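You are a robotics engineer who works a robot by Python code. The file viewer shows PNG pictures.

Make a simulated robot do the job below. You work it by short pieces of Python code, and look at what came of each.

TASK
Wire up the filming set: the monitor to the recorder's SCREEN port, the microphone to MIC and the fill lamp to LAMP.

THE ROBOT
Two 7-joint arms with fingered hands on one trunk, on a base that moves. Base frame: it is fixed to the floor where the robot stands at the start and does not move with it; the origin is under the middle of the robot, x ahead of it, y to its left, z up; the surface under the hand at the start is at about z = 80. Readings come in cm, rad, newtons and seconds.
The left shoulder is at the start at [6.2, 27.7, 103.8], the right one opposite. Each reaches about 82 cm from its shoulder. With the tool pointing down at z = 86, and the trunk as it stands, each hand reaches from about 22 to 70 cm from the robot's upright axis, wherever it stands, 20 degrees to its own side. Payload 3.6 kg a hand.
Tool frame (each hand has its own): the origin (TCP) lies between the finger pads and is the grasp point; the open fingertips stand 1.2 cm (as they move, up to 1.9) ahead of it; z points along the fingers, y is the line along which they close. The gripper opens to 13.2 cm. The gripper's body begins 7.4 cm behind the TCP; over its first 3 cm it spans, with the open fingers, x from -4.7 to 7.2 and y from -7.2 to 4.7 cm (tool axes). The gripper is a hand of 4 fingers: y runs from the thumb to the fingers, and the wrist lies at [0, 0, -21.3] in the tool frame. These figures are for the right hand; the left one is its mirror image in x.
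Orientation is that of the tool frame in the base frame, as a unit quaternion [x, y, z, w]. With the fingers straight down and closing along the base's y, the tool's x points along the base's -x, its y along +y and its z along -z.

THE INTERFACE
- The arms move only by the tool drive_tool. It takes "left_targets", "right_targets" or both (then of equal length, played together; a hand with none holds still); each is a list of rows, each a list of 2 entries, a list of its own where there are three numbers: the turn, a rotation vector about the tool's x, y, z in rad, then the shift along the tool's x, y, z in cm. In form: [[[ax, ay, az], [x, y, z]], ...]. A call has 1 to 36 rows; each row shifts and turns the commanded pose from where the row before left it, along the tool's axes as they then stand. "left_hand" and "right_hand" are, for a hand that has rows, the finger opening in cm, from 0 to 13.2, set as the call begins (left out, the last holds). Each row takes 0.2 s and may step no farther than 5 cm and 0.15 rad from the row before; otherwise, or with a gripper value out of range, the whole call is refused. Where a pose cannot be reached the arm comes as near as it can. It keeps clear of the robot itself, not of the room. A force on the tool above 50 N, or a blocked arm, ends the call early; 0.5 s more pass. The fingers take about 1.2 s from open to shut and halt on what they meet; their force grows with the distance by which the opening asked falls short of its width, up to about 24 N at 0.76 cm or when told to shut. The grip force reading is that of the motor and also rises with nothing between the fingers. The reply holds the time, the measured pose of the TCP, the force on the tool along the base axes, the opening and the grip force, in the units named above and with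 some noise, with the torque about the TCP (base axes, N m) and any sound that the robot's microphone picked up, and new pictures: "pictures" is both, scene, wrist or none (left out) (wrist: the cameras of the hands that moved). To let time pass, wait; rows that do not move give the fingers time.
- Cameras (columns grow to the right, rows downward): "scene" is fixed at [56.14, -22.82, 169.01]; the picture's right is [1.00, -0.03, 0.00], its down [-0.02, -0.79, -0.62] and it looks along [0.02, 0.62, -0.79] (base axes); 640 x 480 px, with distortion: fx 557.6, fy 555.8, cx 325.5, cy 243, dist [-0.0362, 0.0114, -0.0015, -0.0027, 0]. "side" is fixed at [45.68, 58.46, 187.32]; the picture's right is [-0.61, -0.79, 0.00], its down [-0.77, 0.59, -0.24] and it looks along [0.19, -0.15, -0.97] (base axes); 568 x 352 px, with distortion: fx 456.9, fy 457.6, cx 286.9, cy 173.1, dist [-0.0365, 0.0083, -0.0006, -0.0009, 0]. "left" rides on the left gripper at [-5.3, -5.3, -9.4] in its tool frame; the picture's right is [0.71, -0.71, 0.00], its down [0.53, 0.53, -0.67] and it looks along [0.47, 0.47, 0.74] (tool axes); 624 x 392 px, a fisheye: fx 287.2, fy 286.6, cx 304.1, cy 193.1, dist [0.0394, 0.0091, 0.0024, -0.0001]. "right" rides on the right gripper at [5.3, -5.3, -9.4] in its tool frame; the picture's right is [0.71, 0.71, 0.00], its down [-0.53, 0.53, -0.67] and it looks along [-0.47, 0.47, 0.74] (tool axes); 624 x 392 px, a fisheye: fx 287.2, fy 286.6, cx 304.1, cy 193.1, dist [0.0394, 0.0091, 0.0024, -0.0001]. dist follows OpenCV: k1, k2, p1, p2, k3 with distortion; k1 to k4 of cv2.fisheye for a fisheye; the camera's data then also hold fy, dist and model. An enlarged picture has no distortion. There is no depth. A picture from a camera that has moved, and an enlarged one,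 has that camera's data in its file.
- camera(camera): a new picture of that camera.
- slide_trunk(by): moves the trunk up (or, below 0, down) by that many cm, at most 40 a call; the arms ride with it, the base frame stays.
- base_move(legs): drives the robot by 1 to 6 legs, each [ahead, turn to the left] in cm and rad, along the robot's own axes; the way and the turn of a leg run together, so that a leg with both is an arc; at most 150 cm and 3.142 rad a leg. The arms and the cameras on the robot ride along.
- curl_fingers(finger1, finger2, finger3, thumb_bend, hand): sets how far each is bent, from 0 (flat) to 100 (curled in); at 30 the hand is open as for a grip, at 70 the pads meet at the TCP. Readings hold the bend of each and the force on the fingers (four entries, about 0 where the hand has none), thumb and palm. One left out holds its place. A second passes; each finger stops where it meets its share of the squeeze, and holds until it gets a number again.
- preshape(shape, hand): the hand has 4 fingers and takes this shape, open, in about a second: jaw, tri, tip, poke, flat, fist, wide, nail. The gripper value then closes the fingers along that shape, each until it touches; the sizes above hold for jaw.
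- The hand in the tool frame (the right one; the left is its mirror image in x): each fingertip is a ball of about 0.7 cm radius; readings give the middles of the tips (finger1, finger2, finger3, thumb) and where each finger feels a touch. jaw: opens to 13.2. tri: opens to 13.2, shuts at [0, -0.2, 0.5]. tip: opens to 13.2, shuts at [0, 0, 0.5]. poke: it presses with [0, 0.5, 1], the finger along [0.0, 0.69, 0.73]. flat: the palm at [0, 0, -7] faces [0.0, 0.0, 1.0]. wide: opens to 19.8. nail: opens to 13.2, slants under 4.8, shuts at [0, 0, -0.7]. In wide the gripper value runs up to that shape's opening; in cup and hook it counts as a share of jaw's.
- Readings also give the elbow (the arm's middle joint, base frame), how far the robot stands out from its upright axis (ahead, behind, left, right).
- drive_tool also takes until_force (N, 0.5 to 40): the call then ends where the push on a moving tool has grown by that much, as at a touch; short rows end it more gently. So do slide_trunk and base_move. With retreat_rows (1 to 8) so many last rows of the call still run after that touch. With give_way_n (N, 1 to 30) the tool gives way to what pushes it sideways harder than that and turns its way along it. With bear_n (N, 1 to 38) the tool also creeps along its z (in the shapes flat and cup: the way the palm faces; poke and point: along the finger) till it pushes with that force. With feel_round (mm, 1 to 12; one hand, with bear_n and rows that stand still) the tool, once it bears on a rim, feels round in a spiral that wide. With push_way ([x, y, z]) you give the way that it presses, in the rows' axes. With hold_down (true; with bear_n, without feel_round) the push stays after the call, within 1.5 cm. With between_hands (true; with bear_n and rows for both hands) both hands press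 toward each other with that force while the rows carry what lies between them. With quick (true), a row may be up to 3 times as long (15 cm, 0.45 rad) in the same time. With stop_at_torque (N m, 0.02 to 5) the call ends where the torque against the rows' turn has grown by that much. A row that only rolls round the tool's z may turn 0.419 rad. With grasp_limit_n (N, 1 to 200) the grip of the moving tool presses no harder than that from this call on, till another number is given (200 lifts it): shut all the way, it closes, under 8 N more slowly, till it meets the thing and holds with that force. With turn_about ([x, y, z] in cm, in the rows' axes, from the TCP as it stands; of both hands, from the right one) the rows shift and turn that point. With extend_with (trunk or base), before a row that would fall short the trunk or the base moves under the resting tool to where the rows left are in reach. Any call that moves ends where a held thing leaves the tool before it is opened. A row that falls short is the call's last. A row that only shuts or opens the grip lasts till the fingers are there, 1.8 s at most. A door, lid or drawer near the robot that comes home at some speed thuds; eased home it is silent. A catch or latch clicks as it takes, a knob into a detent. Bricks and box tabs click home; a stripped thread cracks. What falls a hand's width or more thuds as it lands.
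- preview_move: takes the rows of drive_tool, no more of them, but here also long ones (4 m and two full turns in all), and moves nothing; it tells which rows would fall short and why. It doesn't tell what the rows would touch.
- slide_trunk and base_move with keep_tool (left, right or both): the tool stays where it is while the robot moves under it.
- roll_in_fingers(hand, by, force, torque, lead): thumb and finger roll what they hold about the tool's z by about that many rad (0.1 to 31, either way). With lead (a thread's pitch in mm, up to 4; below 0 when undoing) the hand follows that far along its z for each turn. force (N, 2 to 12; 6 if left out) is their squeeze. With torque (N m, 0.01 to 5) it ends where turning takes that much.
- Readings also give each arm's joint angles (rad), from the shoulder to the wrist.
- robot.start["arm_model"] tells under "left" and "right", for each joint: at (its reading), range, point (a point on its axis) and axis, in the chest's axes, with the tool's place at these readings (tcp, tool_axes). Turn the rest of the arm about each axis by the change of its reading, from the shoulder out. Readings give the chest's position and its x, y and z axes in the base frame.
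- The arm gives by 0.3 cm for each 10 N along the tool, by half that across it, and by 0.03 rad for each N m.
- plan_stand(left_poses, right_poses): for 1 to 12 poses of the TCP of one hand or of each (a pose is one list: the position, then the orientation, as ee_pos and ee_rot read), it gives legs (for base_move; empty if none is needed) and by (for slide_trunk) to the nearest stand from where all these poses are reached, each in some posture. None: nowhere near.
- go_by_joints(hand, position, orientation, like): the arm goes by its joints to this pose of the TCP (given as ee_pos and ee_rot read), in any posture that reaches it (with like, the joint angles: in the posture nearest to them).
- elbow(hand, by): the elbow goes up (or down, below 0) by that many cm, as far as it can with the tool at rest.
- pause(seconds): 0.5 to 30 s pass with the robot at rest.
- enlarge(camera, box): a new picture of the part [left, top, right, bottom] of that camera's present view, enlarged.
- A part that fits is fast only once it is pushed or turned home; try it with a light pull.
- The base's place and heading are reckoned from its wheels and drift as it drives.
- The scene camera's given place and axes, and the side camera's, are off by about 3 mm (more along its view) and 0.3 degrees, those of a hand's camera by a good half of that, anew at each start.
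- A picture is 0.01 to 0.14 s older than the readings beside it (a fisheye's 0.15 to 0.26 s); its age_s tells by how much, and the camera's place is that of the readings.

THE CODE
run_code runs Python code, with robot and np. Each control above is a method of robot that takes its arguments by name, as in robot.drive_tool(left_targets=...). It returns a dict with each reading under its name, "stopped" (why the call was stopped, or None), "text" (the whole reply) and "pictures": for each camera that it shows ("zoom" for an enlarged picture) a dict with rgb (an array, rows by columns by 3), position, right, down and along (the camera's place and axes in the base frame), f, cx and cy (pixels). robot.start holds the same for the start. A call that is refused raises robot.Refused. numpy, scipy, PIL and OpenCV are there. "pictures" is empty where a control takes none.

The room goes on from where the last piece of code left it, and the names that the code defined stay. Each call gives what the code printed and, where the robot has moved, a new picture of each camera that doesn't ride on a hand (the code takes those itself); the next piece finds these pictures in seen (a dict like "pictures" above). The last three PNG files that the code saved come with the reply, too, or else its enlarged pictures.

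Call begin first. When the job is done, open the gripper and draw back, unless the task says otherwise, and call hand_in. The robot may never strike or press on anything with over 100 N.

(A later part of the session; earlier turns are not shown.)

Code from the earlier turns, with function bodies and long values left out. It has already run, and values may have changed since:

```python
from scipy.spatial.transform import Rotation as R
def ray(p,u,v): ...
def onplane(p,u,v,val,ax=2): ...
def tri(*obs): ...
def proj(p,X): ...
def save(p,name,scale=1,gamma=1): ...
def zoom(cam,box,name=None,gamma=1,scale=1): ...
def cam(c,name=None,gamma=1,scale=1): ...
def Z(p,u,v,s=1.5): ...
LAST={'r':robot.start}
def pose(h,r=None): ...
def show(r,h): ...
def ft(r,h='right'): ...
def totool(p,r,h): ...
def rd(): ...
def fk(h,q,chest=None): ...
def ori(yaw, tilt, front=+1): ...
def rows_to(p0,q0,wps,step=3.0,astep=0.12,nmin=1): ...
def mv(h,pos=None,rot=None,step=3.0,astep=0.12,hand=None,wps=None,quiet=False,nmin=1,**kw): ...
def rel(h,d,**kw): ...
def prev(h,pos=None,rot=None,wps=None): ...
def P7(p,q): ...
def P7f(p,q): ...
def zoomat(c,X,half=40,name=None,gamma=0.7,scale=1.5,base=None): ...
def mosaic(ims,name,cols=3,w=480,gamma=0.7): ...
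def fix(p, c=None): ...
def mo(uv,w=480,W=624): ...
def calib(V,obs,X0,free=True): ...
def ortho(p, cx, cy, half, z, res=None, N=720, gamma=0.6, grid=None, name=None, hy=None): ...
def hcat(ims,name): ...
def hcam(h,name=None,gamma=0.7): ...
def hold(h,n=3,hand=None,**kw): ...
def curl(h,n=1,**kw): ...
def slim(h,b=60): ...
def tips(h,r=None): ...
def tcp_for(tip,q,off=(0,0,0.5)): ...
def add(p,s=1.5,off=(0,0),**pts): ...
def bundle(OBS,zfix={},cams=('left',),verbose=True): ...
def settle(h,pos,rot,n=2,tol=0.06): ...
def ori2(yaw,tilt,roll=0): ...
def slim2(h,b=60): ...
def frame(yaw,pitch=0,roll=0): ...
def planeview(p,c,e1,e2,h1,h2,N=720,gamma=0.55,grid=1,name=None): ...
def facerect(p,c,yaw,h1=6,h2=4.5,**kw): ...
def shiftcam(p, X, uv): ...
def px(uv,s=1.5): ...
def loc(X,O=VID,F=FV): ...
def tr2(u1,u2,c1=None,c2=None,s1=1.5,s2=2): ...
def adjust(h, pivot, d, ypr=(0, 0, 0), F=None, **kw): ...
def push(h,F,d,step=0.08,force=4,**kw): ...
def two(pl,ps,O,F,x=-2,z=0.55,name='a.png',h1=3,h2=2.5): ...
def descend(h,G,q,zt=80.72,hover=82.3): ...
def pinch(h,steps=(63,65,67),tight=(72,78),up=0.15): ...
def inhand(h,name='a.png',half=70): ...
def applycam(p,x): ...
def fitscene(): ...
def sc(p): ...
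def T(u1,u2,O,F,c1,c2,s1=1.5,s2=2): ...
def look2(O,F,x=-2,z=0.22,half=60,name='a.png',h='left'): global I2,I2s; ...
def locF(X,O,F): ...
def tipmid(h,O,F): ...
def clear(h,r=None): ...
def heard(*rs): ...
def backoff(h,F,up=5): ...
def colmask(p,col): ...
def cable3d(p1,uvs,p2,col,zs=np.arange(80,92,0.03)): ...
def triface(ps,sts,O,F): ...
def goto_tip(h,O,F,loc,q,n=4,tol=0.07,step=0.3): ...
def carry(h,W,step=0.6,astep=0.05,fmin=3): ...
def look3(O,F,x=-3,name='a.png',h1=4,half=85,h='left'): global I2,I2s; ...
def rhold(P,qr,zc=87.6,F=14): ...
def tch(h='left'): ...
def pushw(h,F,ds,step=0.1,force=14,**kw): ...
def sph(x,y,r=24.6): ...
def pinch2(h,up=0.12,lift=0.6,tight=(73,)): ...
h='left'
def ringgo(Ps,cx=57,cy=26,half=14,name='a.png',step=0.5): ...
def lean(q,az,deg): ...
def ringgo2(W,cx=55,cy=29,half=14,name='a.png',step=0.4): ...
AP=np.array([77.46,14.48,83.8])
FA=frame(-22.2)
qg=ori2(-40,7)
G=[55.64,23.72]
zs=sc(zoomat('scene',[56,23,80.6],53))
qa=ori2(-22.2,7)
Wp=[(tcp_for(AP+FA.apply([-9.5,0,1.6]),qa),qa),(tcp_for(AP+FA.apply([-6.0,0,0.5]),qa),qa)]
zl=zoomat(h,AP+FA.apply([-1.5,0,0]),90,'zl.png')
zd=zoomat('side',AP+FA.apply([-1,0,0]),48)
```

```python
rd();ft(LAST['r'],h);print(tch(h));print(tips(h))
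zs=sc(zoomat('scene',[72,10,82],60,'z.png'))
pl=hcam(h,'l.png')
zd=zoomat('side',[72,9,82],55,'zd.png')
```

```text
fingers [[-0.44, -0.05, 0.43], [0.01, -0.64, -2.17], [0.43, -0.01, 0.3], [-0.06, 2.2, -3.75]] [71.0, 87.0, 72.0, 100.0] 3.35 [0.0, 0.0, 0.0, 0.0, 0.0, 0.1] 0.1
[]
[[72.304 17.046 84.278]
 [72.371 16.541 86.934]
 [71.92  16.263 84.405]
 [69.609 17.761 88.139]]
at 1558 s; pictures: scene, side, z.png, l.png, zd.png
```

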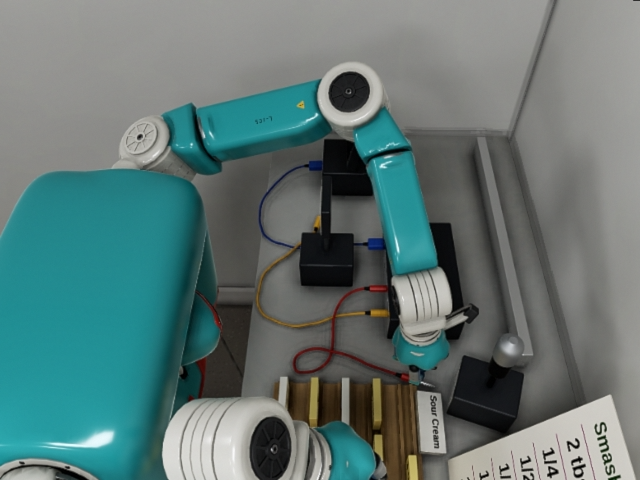

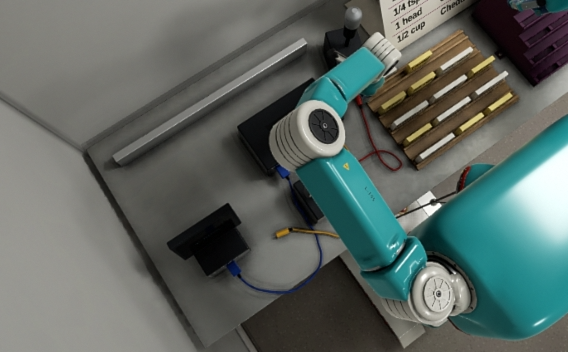

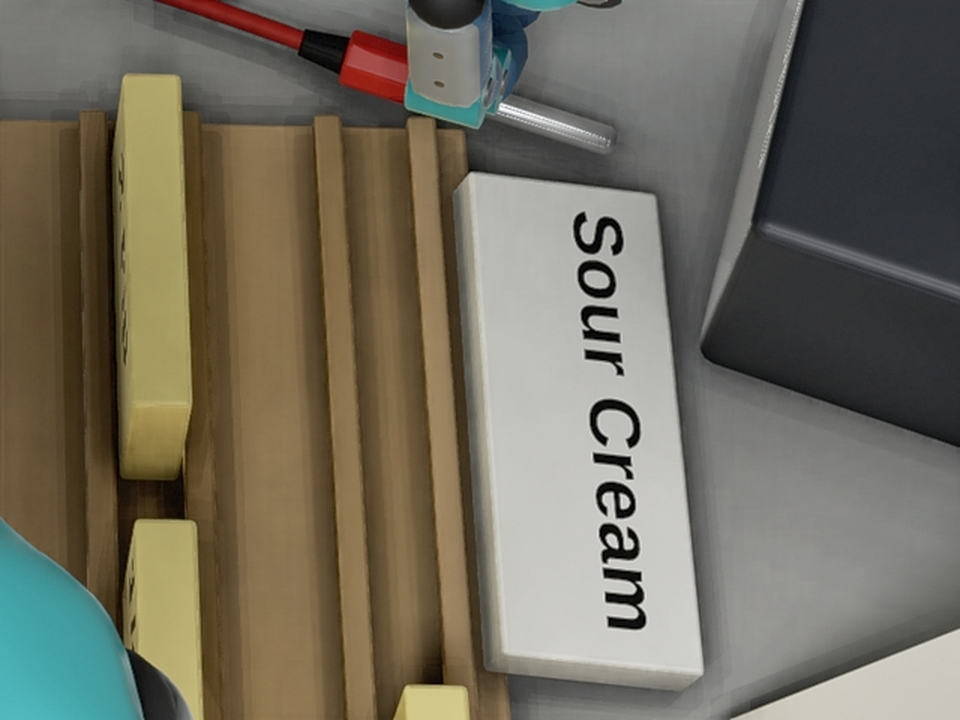

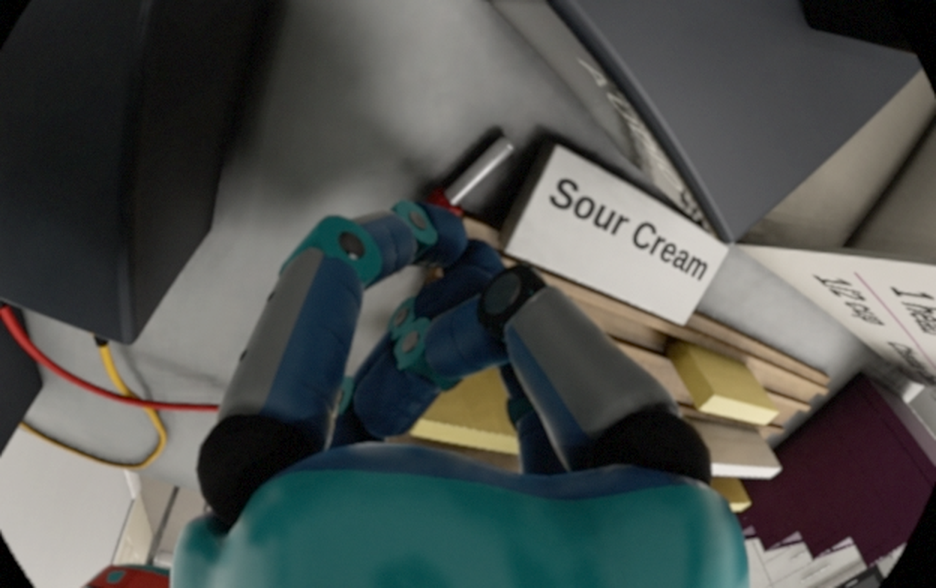

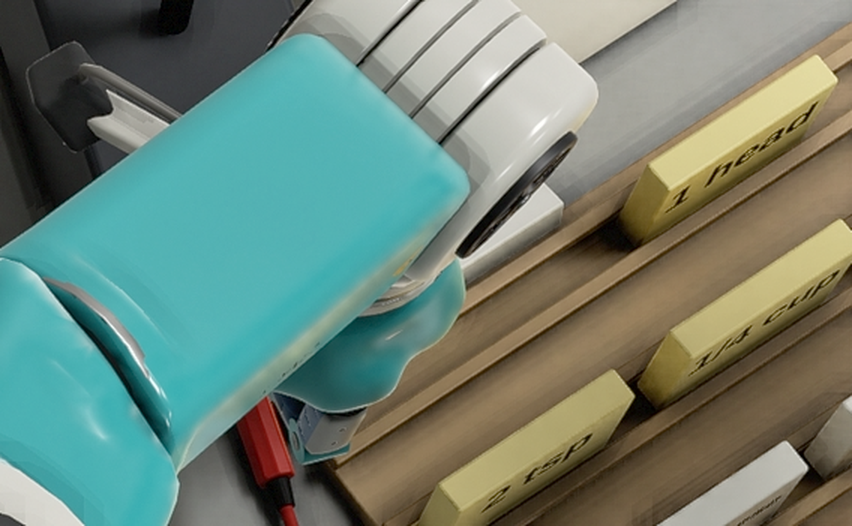

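```python
r=curl(h,1,finger1=70,finger3=70)
r=rel(h,[0,0,8],step=0.8,until_force=3,quiet=True);clear(h);rd()
V1=zoomat(h,[72,11,81],110,'v1.png')
r=mv(h,[64,20,94],ori2(-60,15),step=1,astep=0.08,until_force=3,quiet=True);clear(h);rd()
V2=zoomat(h,[71,11,81],110,'v2.png')
ZS=sc(zoomat('scene',[72,11,82],60,'z.png'))
```

```text
clear ['hand-mic:4.9', 'cam-mic:4.1']
   clear []
at 1567 s; pictures: scene, side, v1.png, v2.png, z.png
```

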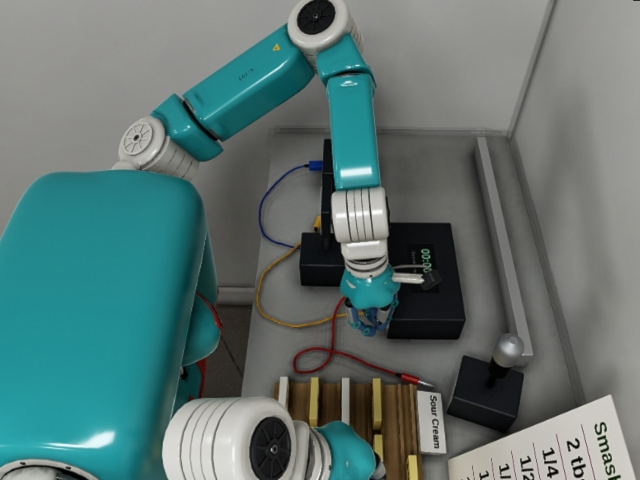

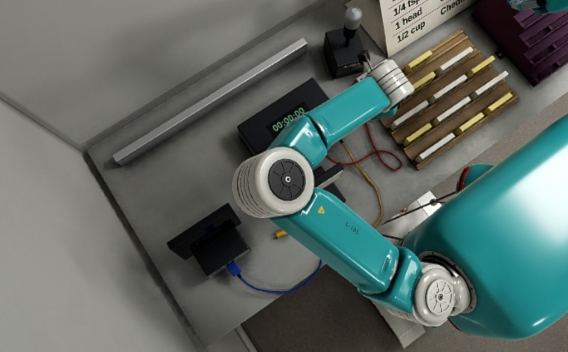

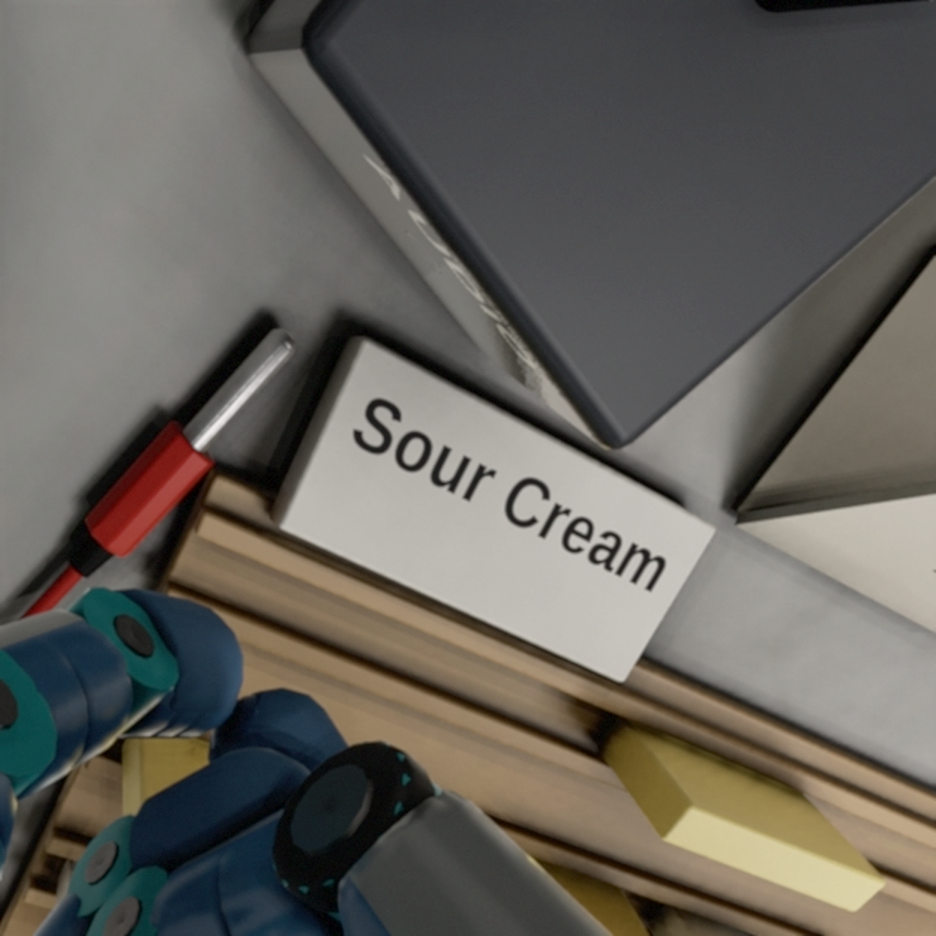

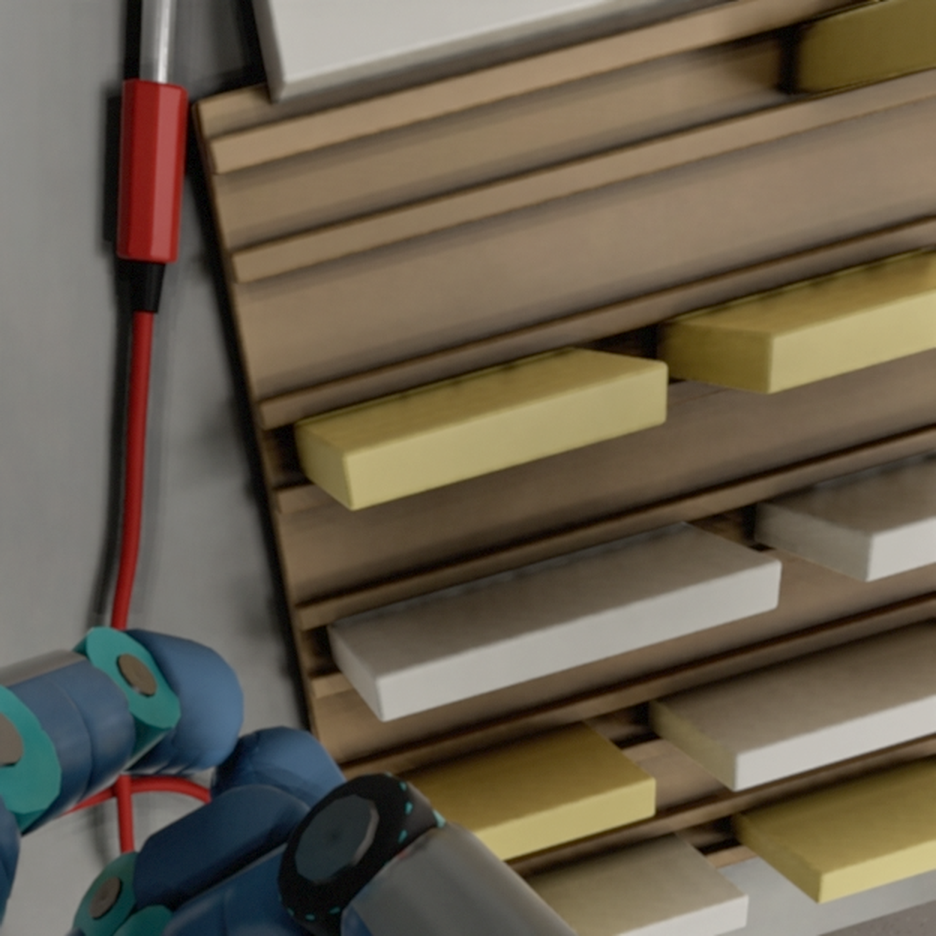

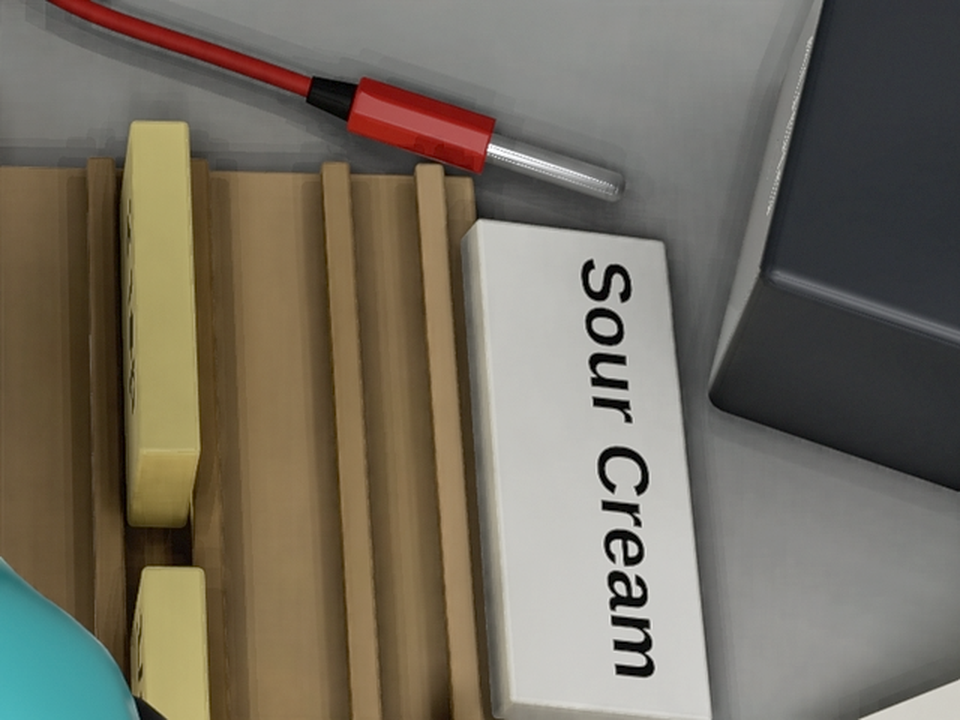

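```python
f1,f2=fix(V1),fix(V2)
def T(name,*obs):
    X,res=tri(*[(p,u/1.5,v/1.5) for p,u,v in obs]);print(name,np.round(X,2),res);return X
t1=T('tile +y foot',(f1,280,527),(ZS,479,220),(f2,284,82))
t2=T('tile +y head',(f1,366,338),(ZS,664,240))
t3=T('tile -y foot',(f1,624,682),(zs,503,655))
t4=T('tile -y head',(f1,716,526),(zs,703,671))
T('tile +y foot low',(ZS,461,240),(f2,272,101))
T('rack corner',(f1,213,474),(f2,198,104),(ZS,473,178))
T('rear rail +x',(f2,211,141),(ZS,443,164));T('rear rail -x',(f2,219,173),(ZS,416,164))
T('front rail +x',(f2,232,254),(ZS,348,163));T('front rail -x',(f2,238,283),(ZS,322,163))
T('2tsp a',(f2,346,458),(ZS,188,122));T('2tsp b',(f2,354,508),(ZS,131,122));T('2tsp c',(f2,665,364),(ZS,199,450));T('2tsp d',(f2,666,420),(ZS,138,450))
T('1head a',(f1,692,806),(zs,467,686));T('1head b',(f1,666,840),(zs,405,686))
T('plug tip',(f1,289,335),(ZS,624,186));T('relief end',(f1,78,568),(ZS,308,91),(f2,144,311))
print(np.linalg.norm(t1-t2),np.linalg.norm(t3-t4),np.linalg.norm(t1-t3),np.linalg.norm(t2-t4))
ortho(ZS,71,11,8,81.3,name='o1.png')
```

```text
tile +y foot [71.49 14.24 81.87] [0.05, 0.04, 0.08]
tile +y head [75.44 13.99 81.05] [0.0, 0.0]
tile -y foot [70.8   4.34 81.82] [0.01, 0.01]
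tile -y head [74.83  4.17 80.97] [0.02, 0.02]
tile +y foot low [71.33 14.29 80.67] [0.08, 0.08]
rack corner [71.69 15.75 80.59] [0.07, 0.06, 0.03]
rear rail +x [71.04 15.77 81.19] [0.05, 0.05]
rear rail -x [70.47 15.77 81.22] [0.06, 0.06]
front rail +x [69.05 15.88 81.12] [0.06, 0.06]
front rail -x [68.5  15.9  81.11] [0.07, 0.07]
2tsp a [65.28 15.26 84.79] [0.01, 0.01]
2tsp b [64.18 15.31 84.69] [0.08, 0.08]
2tsp c [64.93  8.44 84.7 ] [0.06, 0.06]
2tsp d [63.78  8.45 84.7 ] [0.11, 0.11]
1head a [69.52  2.87 84.77] [0.01, 0.01]
1head b [68.4   2.87 84.81] [0.04, 0.04]
plug tip [74.87 15.4  80.65] [0.01, 0.01]
relief end [68.48 17.91 80.43] [0.06, 0.06, 0.11]
4.036938689871054 4.129511808306702 9.928655843121676 9.839378164693466
at 1567 s; pictures: o1.png
```

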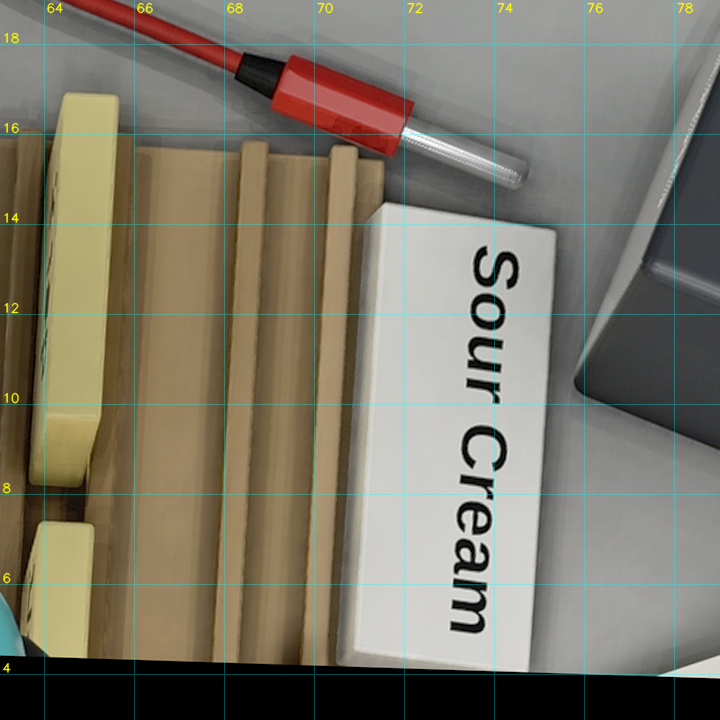

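```python
r=mv(h,[64,20,106],ori2(-70,20),step=1.5,astep=0.08,until_force=4,quiet=True);clear(h)
qv=ori2(-100,52)
r=prev(h,wps=[([64,18,108],qv)])
if 'every row' in r['text']:
    r=mv(h,[64,18,108],qv,step=1.5,astep=0.08,until_force=4,quiet=True);rd();clear(h)
    ims=[]
    for b in (70,63,38):
        curl(h,2,finger1=b,finger3=b);rd();ft(LAST['r'],h)
        P,Q=pose(h);z=sc(zoomat('scene',P+Q.apply([0,0,-4]),90))
        ims.append(planeview(z,P+Q.apply([0,0,-4]),Q.apply([1,0,0]),Q.apply([0,0,-1]),9,7,N=620,grid=1))
    hcat(ims,'a.png');print(z['position'],Q.inv().apply(np.array(z['position'])-P))
```

```text
   clear []
every row is in reach
left fingertips at the last pose, as now bent (base frame): [[64.8, 17.5, 107.7], [64.4, 19.4, 109.8], [63.4, 17.7, 107.7], [65.0, 22.4, 108.5]]
   clear []
fingers [[-0.73, -0.01, 0.47], [0.02, -0.54, -2.19], [0.71, 0.02, 0.44], [-0.08, 2.38, -3.82]] [70.0, 87.0, 70.0, 100.0] 3.53 [0.1, 0.1, 0.0, 0.0, 0.1, 0.0] 0.0
fingers [[-1.75, 0.04, 0.53], [0.02, -0.69, -2.22], [1.82, 0.05, 0.51], [0.02, 2.46, -3.82]] [63.0, 87.0, 63.0, 100.0] 3.78 [0.0, 0.1, 0.0, 0.1, 0.0, 0.1] 0.2
fingers [[-5.88, 0.1, 0.5], [0.08, -0.52, -2.26], [5.9, -0.04, 0.54], [0.01, 2.3, -3.84]] [38.0, 87.0, 38.0, 100.0] 6.21 [0.0, 0.0, 0.0, 0.0, 0.0, 0.0] 0.0
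[ 55.987 -22.874 168.291] [  0.77  -73.138  -4.744]
at 1585 s; pictures: scene, side, a.png
```

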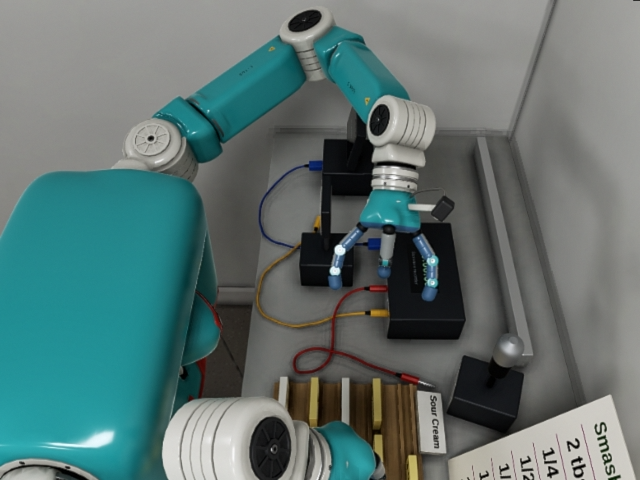

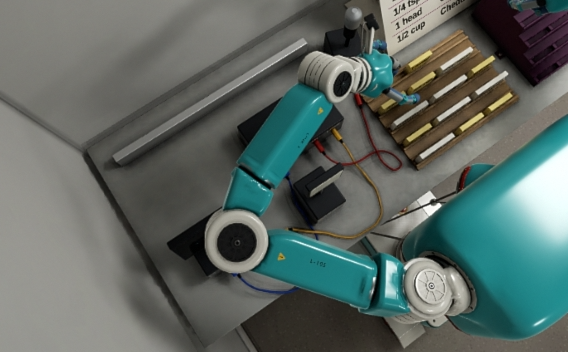

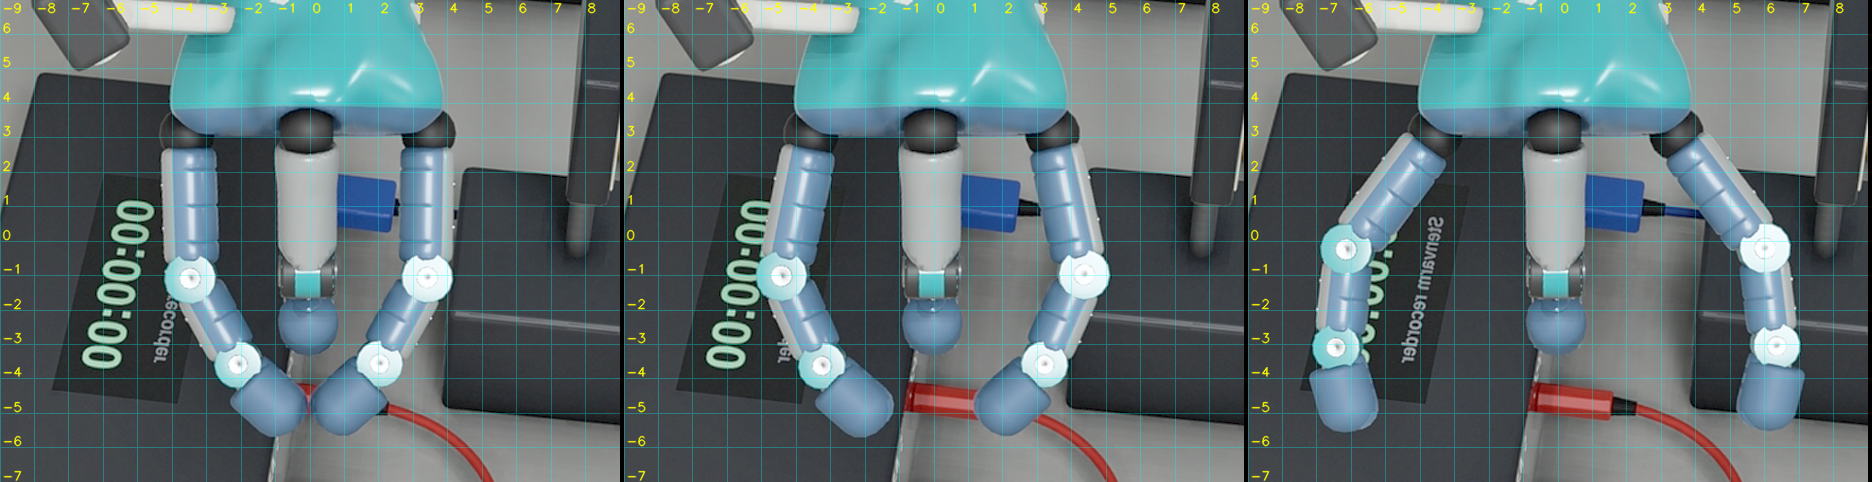

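```python
def planeof(p,a,b):
    o,d1=ray(p,a[0]/1.5,a[1]/1.5);_,d2=ray(p,b[0]/1.5,b[1]/1.5);n=np.cross(d1,d2);return n/np.linalg.norm(n),o
n1,o1=planeof(f1,(738,522),(936,492));n2,o2=planeof(zs,(728,719),(960,629))
for zz in (80,90,100,110):
    M=np.array([n1,n2,[0,0,1]]);print(np.linalg.solve(M,[n1@o1,n2@o2,zz]))
OB={}
def obox(name,c,size,yaw,z0,z1): OB[name]=(np.array([c[0],c[1],(z0+z1)/2]),np.array([size[0]/2,size[1]/2,(z1-z0)/2]),R.from_euler('z',yaw,degrees=True))
RY=-3.5;FRK=frame(RY)
GC=np.array([69.76,15.83,0])   # groove centre at the rack's +y end
def rk(dx,dy): return (GC+FRK.apply([dx,dy,0]))[:2]
obox('rack',rk(-10.4,-16),(24.6,32),RY,80,80.6)
obox('railR',rk(1.0,-16),(0.57,32),RY,80,81.2);obox('railF',rk(-1.0,-16),(0.57,32),RY,80,81.2)
obox('1head',rk(0,-13-4),(1.2,8),RY,80,84.8)
obox('rows',rk(-5-7.5,-0.85-15),(16.2,30),RY,80,84.8)
obox('micbase',(81.95,12.65),(9.7,7.7),-22.2,80,86.7);obox('michead',(81.95,12.65),(3.3,3.3),0,91.5,101.4);obox('micstem',(81.95,12.65),(1.2,1.2),0,86,92)
obox('recorder',(74.15,35.8),(12.4,22.2),-2.8,80,86.7)
obox('lampbase',(57.4,40.55),(9.9,7.9),-3.2,80,86.7);obox('lamphead',(57.4,40.55),(2,8.4),-3.2,93,101.4);obox('lampstem',(57.4,40.55),(1.2,1.2),0,86,94)
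obox('yplug',(65.4,28.2),(4.2,1.6),-2.8,83,84.6);obox('rplug',(65.8,33.35),(4.2,1.4),-2.8,83,84.6)
obox('screen',(64.35,65.3),(4.7,14.6),0,89.5,99);obox('monbase',(63,66),(11.3,10.7),0,80,86.7);obox('wallrail',(92.2,45.5),(3,55),0,80,84.4)
for i in range(6): obox(f'sign{i}',(75.3+1.6*i+10,2.8-16),(20,32),0,80+5*i,85+5*i)
def capsules(hh,P,Q,tx):
    s=[0.72,1.8,5.9];sg=-1 if hh=='left' else 1;C=[]
    tip=tx+0.15;dx=np.interp(tx,s,[2.07,3.25,6.4]);dz=np.interp(tx,s,[-.7,-.7,-1.2]);px=np.interp(tx,[.72,1.8,3.8,5.9],[3.47,4.4,5.45,6.1]);pz=np.interp(tx,s,[-3.2,-3.3,-4.1])
    for k,n in((-1,'L'),(1,'R')):
        C+=[('tip'+n,[k*tip,0,.5],[k*dx,0,dz],.88),('mid'+n,[k*dx,0,dz],[k*px,0,pz],.8),('prox'+n,[k*px,0,pz],[k*3.55,0,-7.4],.88)]
    C+=[('f2',[0,3.55,-7.4],[0,4.2,-3.2],.88),('f2',[0,4.2,-3.2],[0,1.3,-1.9],.85),('f2',[0,1.3,-1.9],[0,-.6,-2.2],.88),('th',[0,-3.55,-7.4],[0,-2.6,-3.2],.88),('th',[0,-2.6,-3.2],[0,2.3,-3.6],.88)]
    for a in range(8): u=np.array([np.cos(a*np.pi/4),np.sin(a*np.pi/4),0]);C.append(('body',u*3+[0,0,-8.7],u*2.3+[0,0,-15],1.6))
    C+=[('wrist',[0,0,-21.3],[0,0,-21.3],5.8),('cam',[sg*5.5,-5.5,-10],[sg*5.5,-5.5,-10],2.2),('camarm',[sg*5.5,-5.5,-10.5],[sg*2,-2,-10.5],.9)]
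    return [(n,P+Q.apply(a),P+Q.apply(b),r) for n,a,b,r in C]
def sweep(hh,W,tx,lim=1.5,start=None,skip=(),n=14):
    P,Q=start or pose(hh);best={}
    for k,(P2,Q2) in enumerate(W):
        P2=np.array(P2,float);Q2=Q if Q2 is None else Q2;dv=(Q2*Q.inv()).as_rotvec()
        for t in np.linspace(0,1,n):
            for nm,a,b,r in capsules(hh,P+t*(P2-P),R.from_rotvec(t*dv)*Q,tx):
                pts=a+np.linspace(0,1,5)[:,None]*(b-a)
                for on,(c,hs,Ro) in OB.items():
                    if on in skip: continue
                    d=np.linalg.norm(np.maximum(np.abs(Ro.inv().apply(pts-c))-hs,0),axis=1).min()-r
                    if d<lim and d<best.get((on,k),(9,))[0]: best[(on,k)]=(d,nm)
        P,Q=P2,Q2
    print('sweep',[f'w{k}:{v[1]}-{on} {v[0]:.2f}' for (on,k),v in sorted(best.items(),key=lambda x:x[0][1])])
qp=ori2(-21.5,7)
sweep(h,[(tcp_for([70.65,17.15,86],qp),qp),(tcp_for([70.65,17.15,81.6],qp),qp),(tcp_for([71.4,19.1,81.6],qp),qp),(tcp_for([71.4,19.1,80.9],qp),qp)],1.8,start=(np.array([70.65,17.15,95]),qp))
```

```text
[74.794  3.354 80.   ]
[80.543  2.937 90.   ]
[ 86.292   2.52  100.   ]
[ 92.041   2.103 110.   ]
sweep ['w1:tipR-railR -0.23', 'w1:tipR-railF 0.12', 'w1:tipR-rack 0.12', 'w2:tipR-rack 0.12', 'w2:tipR-railR -0.35', 'w2:tipR-railF 0.12', 'w2:proxL-recorder 0.52', 'w3:proxL-recorder 0.52', 'w3:tipR-rack 0.40', 'w3:tipR-railR 0.02', 'w3:tipR-railF 0.50']
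at 1585 s; pictures: none, as the robot has not moved
```

```python
print(onplane(f1,738/1.5,522/1.5,80.0),onplane(zs,728/1.5,719/1.5,80.0))
for i in range(12):
    obox(f'sign{i}',(74.8+1.43*i+10,3.35-0.1*i-16),(20,32),0,80+2.5*i,82.5+2.5*i)
curl(h,2,finger1=62,finger3=67);ft(LAST['r'],h)
qn=ori2(-8,5)
def rt(x,y,z,q=qn,off=1.3): return (tcp_for([x,y,z],q,off=(off,0,0.5)),q)
print(qn.apply([1,0,0]))
Wn=[([66,19,100],qn),rt(67.6,16.95,86),rt(67.6,16.95,81.0),rt(68.6,17.4,81.0),rt(68.8,16.95,81),rt(70.2,16.9,81),rt(70.8,17.7,81)]
sweep(h,Wn,1.7)
prev(h,wps=Wn)
r=mv(h,*Wn[0],step=1.5,astep=0.08,until_force=4,quiet=True);clear(h)
r=mv(h,*Wn[1],step=1.0,astep=0.08,until_force=3,quiet=True);clear(h)
settle(h,*rt(67.6,16.95,82.6));print(tips(h)[[0,2]])
def lookp(c=(70.5,18),half=6,z=80.65,name='a.png',hh=100):
    global zs_,zl_
    zs_=sc(zoomat('scene',[c[0],c[1],z],55));zl_=zoomat(h,[c[0],c[1],z],hh)
    hcat([ortho(zs_,c[0],c[1],half,z),ortho(zl_,c[0],c[1],half,z)],name)
lookp()
```

```text
[75.01  2.97 80.  ] [75.364  3.539 80.   ]
fingers [[-1.98, -0.03, 0.53], [-0.03, -0.64, -2.24], [1.11, -0.01, 0.68], [0.02, 2.29, -3.86]] [62.0, 87.0, 67.0, 100.0] 3.82 [0.1, 0.0, 0.0, 0.0, 0.0, 0.1] 0.0
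[-0.139 -0.99   0.   ]
sweep ['w2:proxR-rows 0.73', 'w2:tipR-railF 0.17', 'w2:tipR-rack -0.29', 'w3:tipR-rack -0.29', 'w3:tipR-railF -0.36', 'w3:proxR-rows 0.73', 'w3:proxL-recorder 1.05', 'w3:tipR-railR 1.28', 'w4:proxL-recorder 1.05', 'w4:tipR-rack -0.23', 'w4:tipR-railR 0.97', 'w4:tipR-railF -0.66', 'w5:proxL-recorder 1.47', 'w5:tipR-rack -0.23', 'w5:tipR-railR -0.38', 'w5:tipR-railF -0.66', 'w6:proxL-recorder 0.64', 'w6:tipR-rack -0.20', 'w6:tipR-railR -0.38', 'w6:tipR-railF 0.14']
every row is in reach
left fingertips at the last pose, as now bent (base frame): [[71.2, 21.0, 81.0], [71.3, 19.0, 83.7], [70.8, 17.8, 80.9], [68.3, 19.4, 85.2]]
   clear []
   clear []
t=1601.6 left pos [67.76 18.18 83.2 ] z [ 0.087 -0.012 -0.996] y [-0.987  0.135 -0.088] F [-0.1, -0.4, -0.6] w 3.83 g 0.0 elb [60.71, 40.93, 121.22] stop None
[[68.104 20.132 82.675]
 [67.679 17.071 82.523]]
at 1602 s; pictures: scene, side, a.png
```

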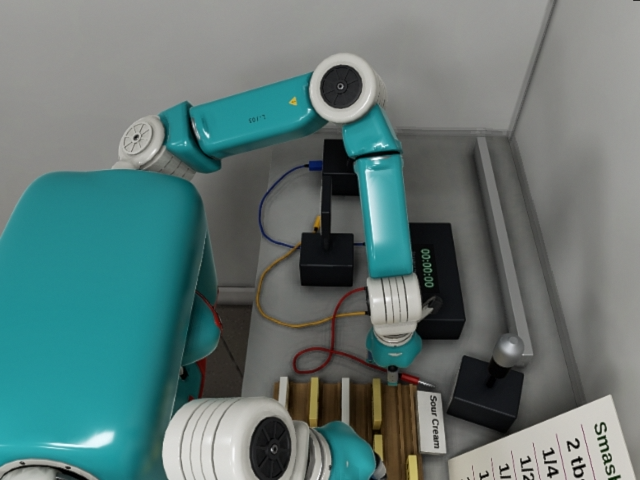

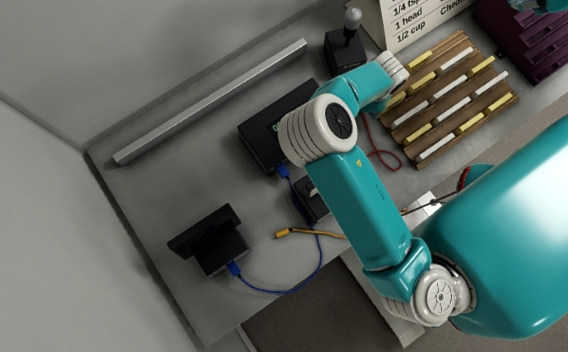

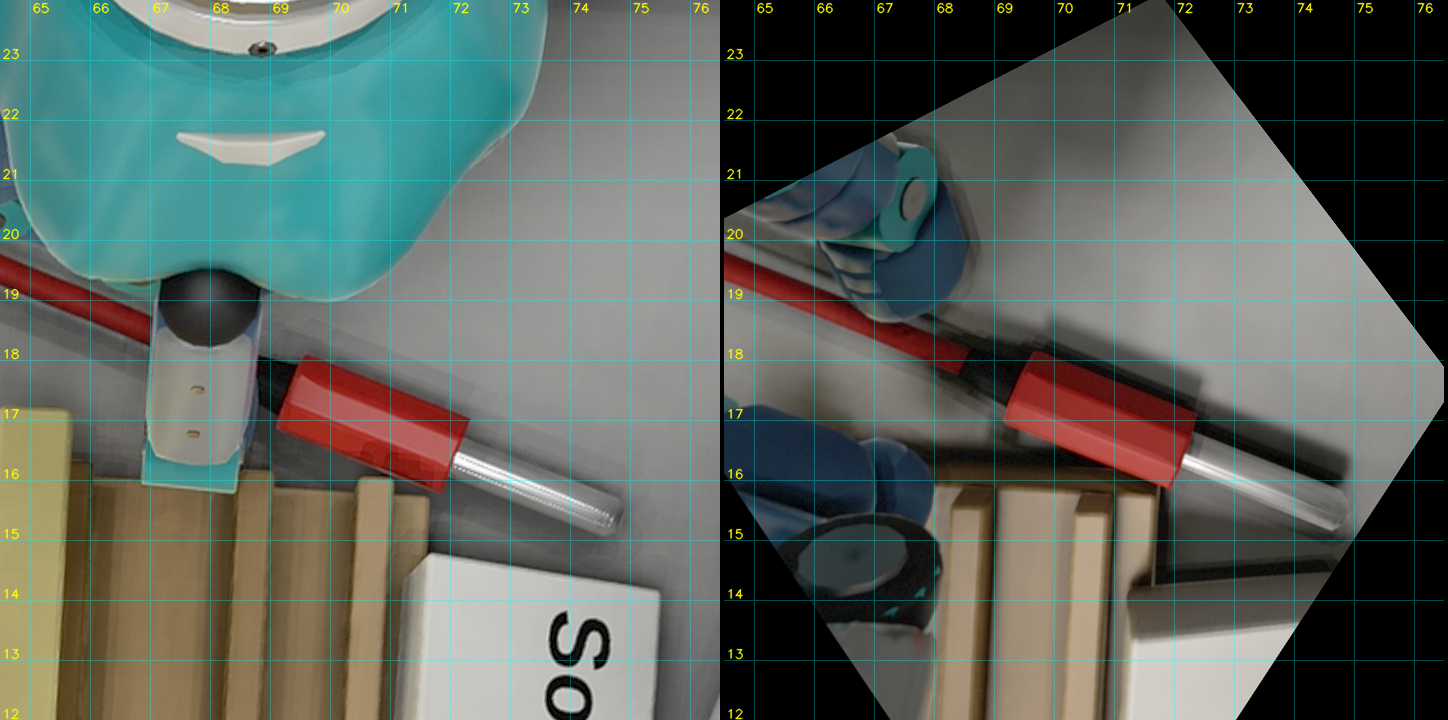

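```python
def steps(W,step=0.15,f=2.5):
    for w in W:
        r=mv(h,*w,step=step,astep=0.03,until_force=f,quiet=True,nmin=2);r2=rd()
        print(np.round(tips(h)[[0,2]],2).tolist(),r2[h+'_mean force'],r2[h+'_finger forces'][:3],(r['stopped'] or '')[:50],heard(r,r2))
        if r['stopped']: return False
    return True
ok=steps([rt(67.35,17.05,82.4),rt(67.35,17.05,81.1),rt(67.6,17.55,81.05),rt(68.6,17.6,81.05)])
lookp()
```

```text
[[67.84, 20.24, 82.29], [67.39, 17.18, 82.14]] [-0.09, 0.26, -0.26] [0.1, 0.1, 0.1]  []
[[67.84, 20.28, 81.03], [67.42, 17.22, 80.88]] [-0.05, 0.21, -0.11] [0.1, 0.0, 0.1]  []
[[68.06, 20.82, 81.01], [67.64, 17.76, 80.86]] [-0.07, 0.1, 0.15] [0.0, 0.0, 0.0]  []
[[69.21, 20.91, 80.9], [68.77, 17.85, 80.75]] [-0.06, 0.43, -0.18] [0.0, 0.0, 0.1]  []
at 1610 s; pictures: scene, side, a.png
```

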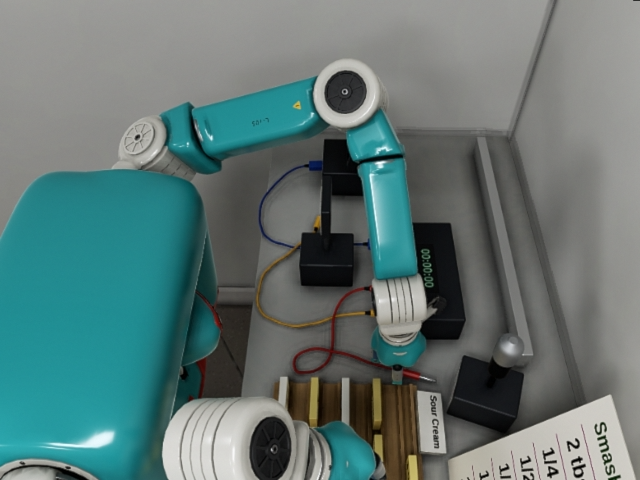

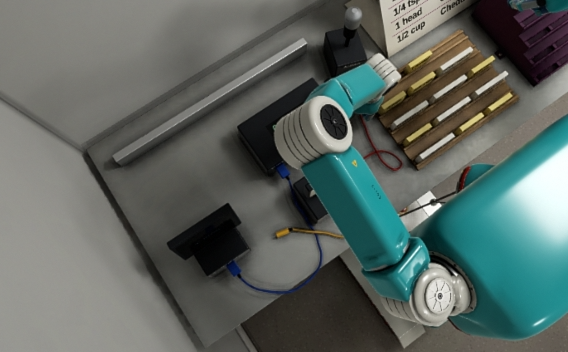

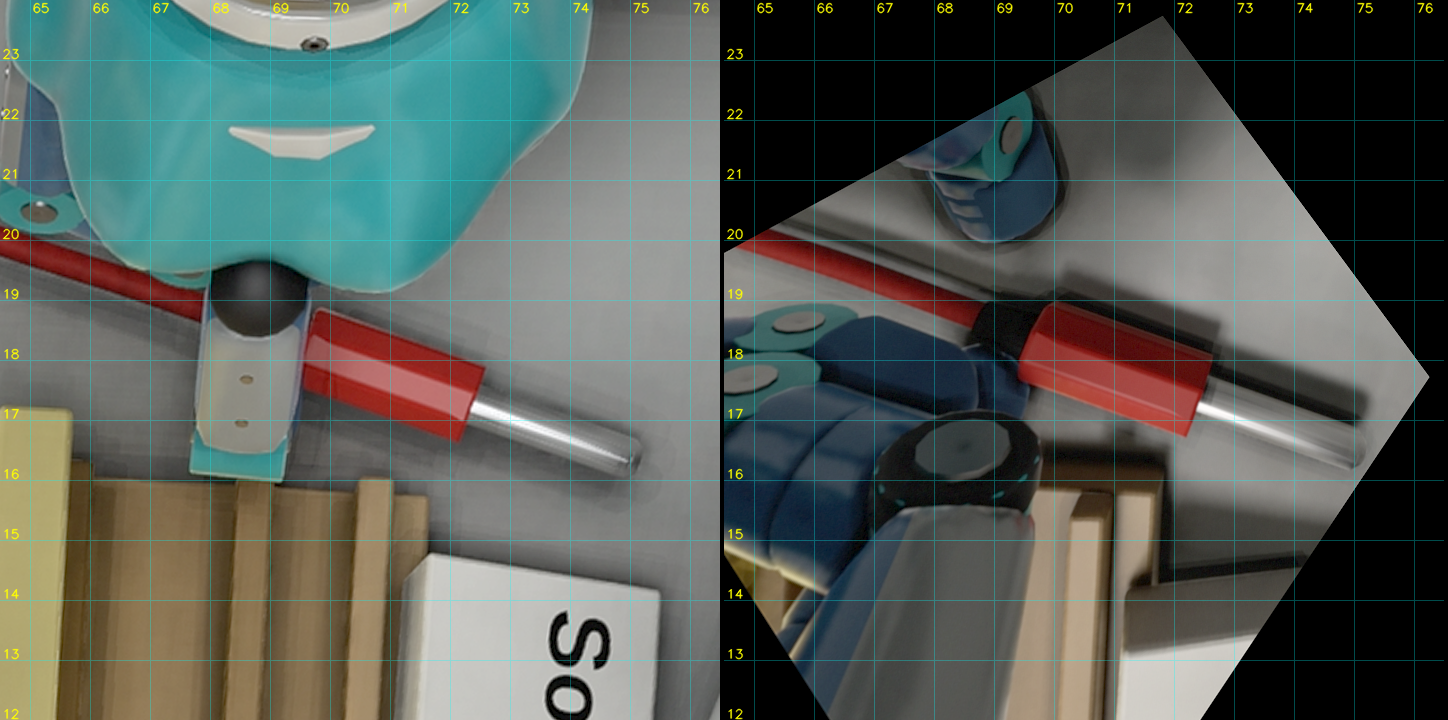

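```python
for b in (69,71,73):
    r=curl(h,1,finger3=b);print(np.round(tips(h)[[0,2]],2).tolist(),r[h+'_finger forces'][:3])
ok=steps([rt(69.0,17.9,81.1)])
lookp(c=(71,19))
```

```text
[[69.21, 20.91, 80.9], [68.8, 18.11, 80.76]] [0.0, 0.0, 0.1]
[[69.21, 20.91, 80.9], [68.82, 18.49, 80.97]] [0.0, 0.0, 0.0]
[[69.21, 20.91, 80.9], [68.88, 18.68, 81.25]] [0.0, 0.0, 0.1]
[[69.44, 21.07, 81.14], [69.11, 18.84, 81.49]] [-0.18, -0.33, 0.05] [0.0, 0.1, 0.2]  []
at 1615 s; pictures: scene, side, a.png
```

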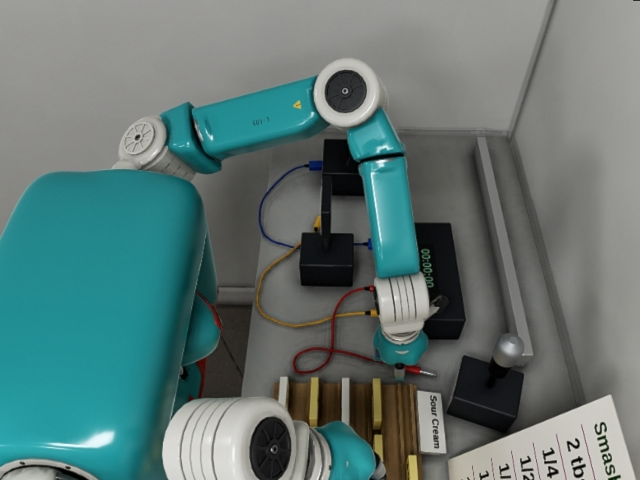

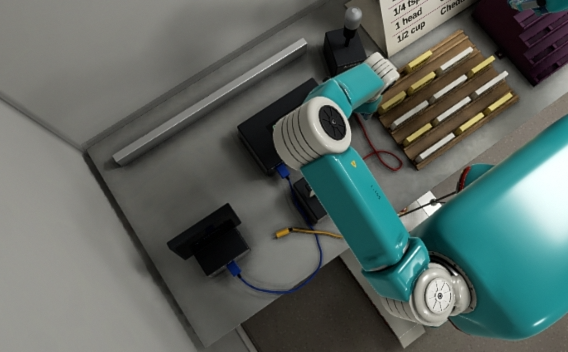

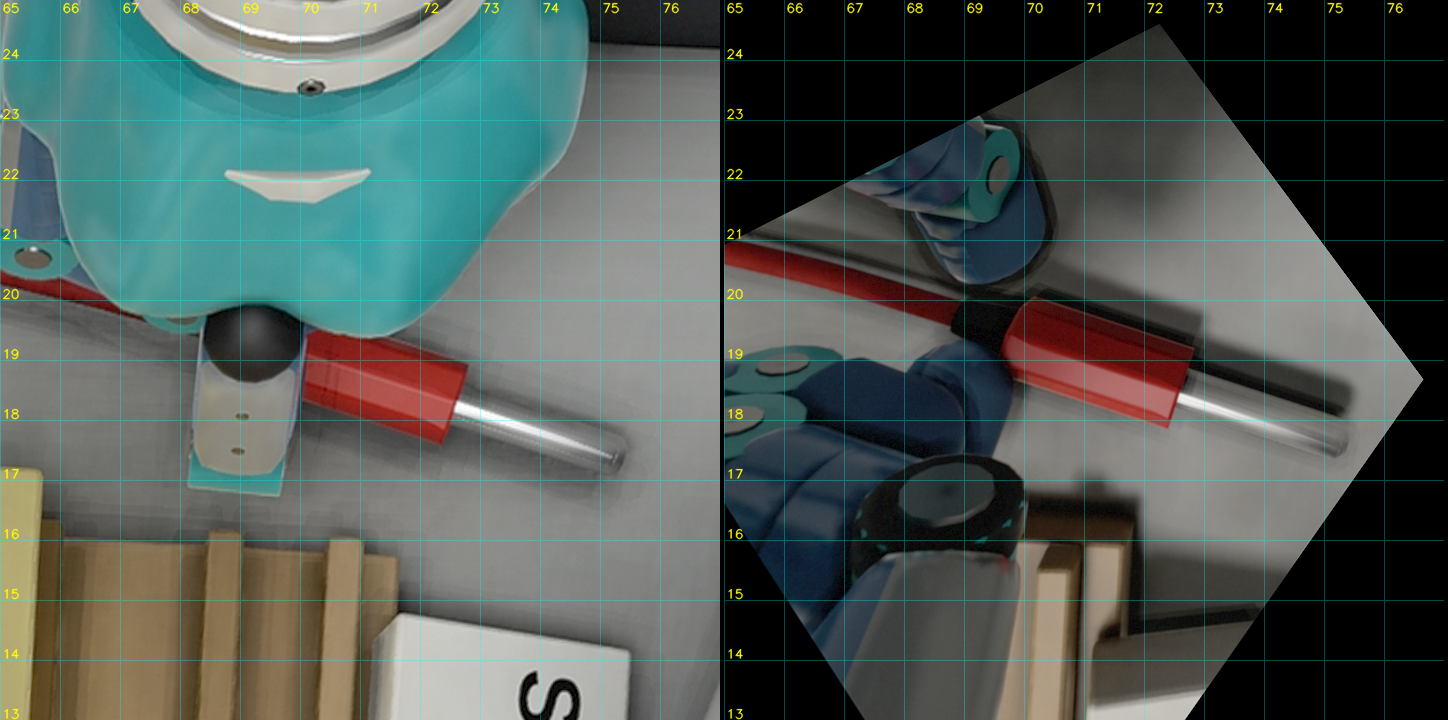

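```python
r=curl(h,1,finger3=66)
ok=steps([rt(69.0,17.7,83),rt(68.5,17.5,90)],step=0.6)
lookp(c=(72,13),half=10,hh=130)
TG=np.array([73.14,9.18])
for tl in (14,18,22):
    q=ori2(-3.6,tl);print(tl)
    sweep(h,[(tcp_for([*TG,88],q),q),(tcp_for([*TG,80.9],q),q)],6.3,start=(tcp_for([70,14,92],q),q),lim=2)
```

```text
[[69.64, 20.82, 82.93], [69.15, 17.52, 82.97]] [-0.42, 0.05, -0.08] [0.0, 0.0, 0.0]  []
[[68.97, 20.77, 90.16], [68.48, 17.47, 90.2]] [-0.11, 0.29, -0.13] [0.0, 0.1, 0.0]  []
14
sweep ['w0:cam-michead 1.83', 'w1:cam-michead 1.83', 'w1:tipR-sign0 1.18', 'w1:th-micbase 1.34', 'w1:proxR-1head 1.30', 'w1:tipR-rack 1.01', 'w1:f2-railR 0.95', 'w1:f2-railF 1.31']
18
sweep ['w1:proxR-1head 0.99', 'w1:tipR-sign0 1.18', 'w1:th-micbase 1.50', 'w1:tipR-rack 0.99', 'w1:f2-railR 0.78', 'w1:f2-railF 0.99', 'w1:f2-rows 1.85']
22
sweep ['w1:proxR-1head 0.68', 'w1:tipR-sign0 1.18', 'w1:th-micbase 1.70', 'w1:tipR-rack 0.96', 'w1:f2-railR 0.61', 'w1:f2-rows 1.53', 'w1:f2-railF 0.68']
at 1622 s; pictures: scene, side, a.png
```

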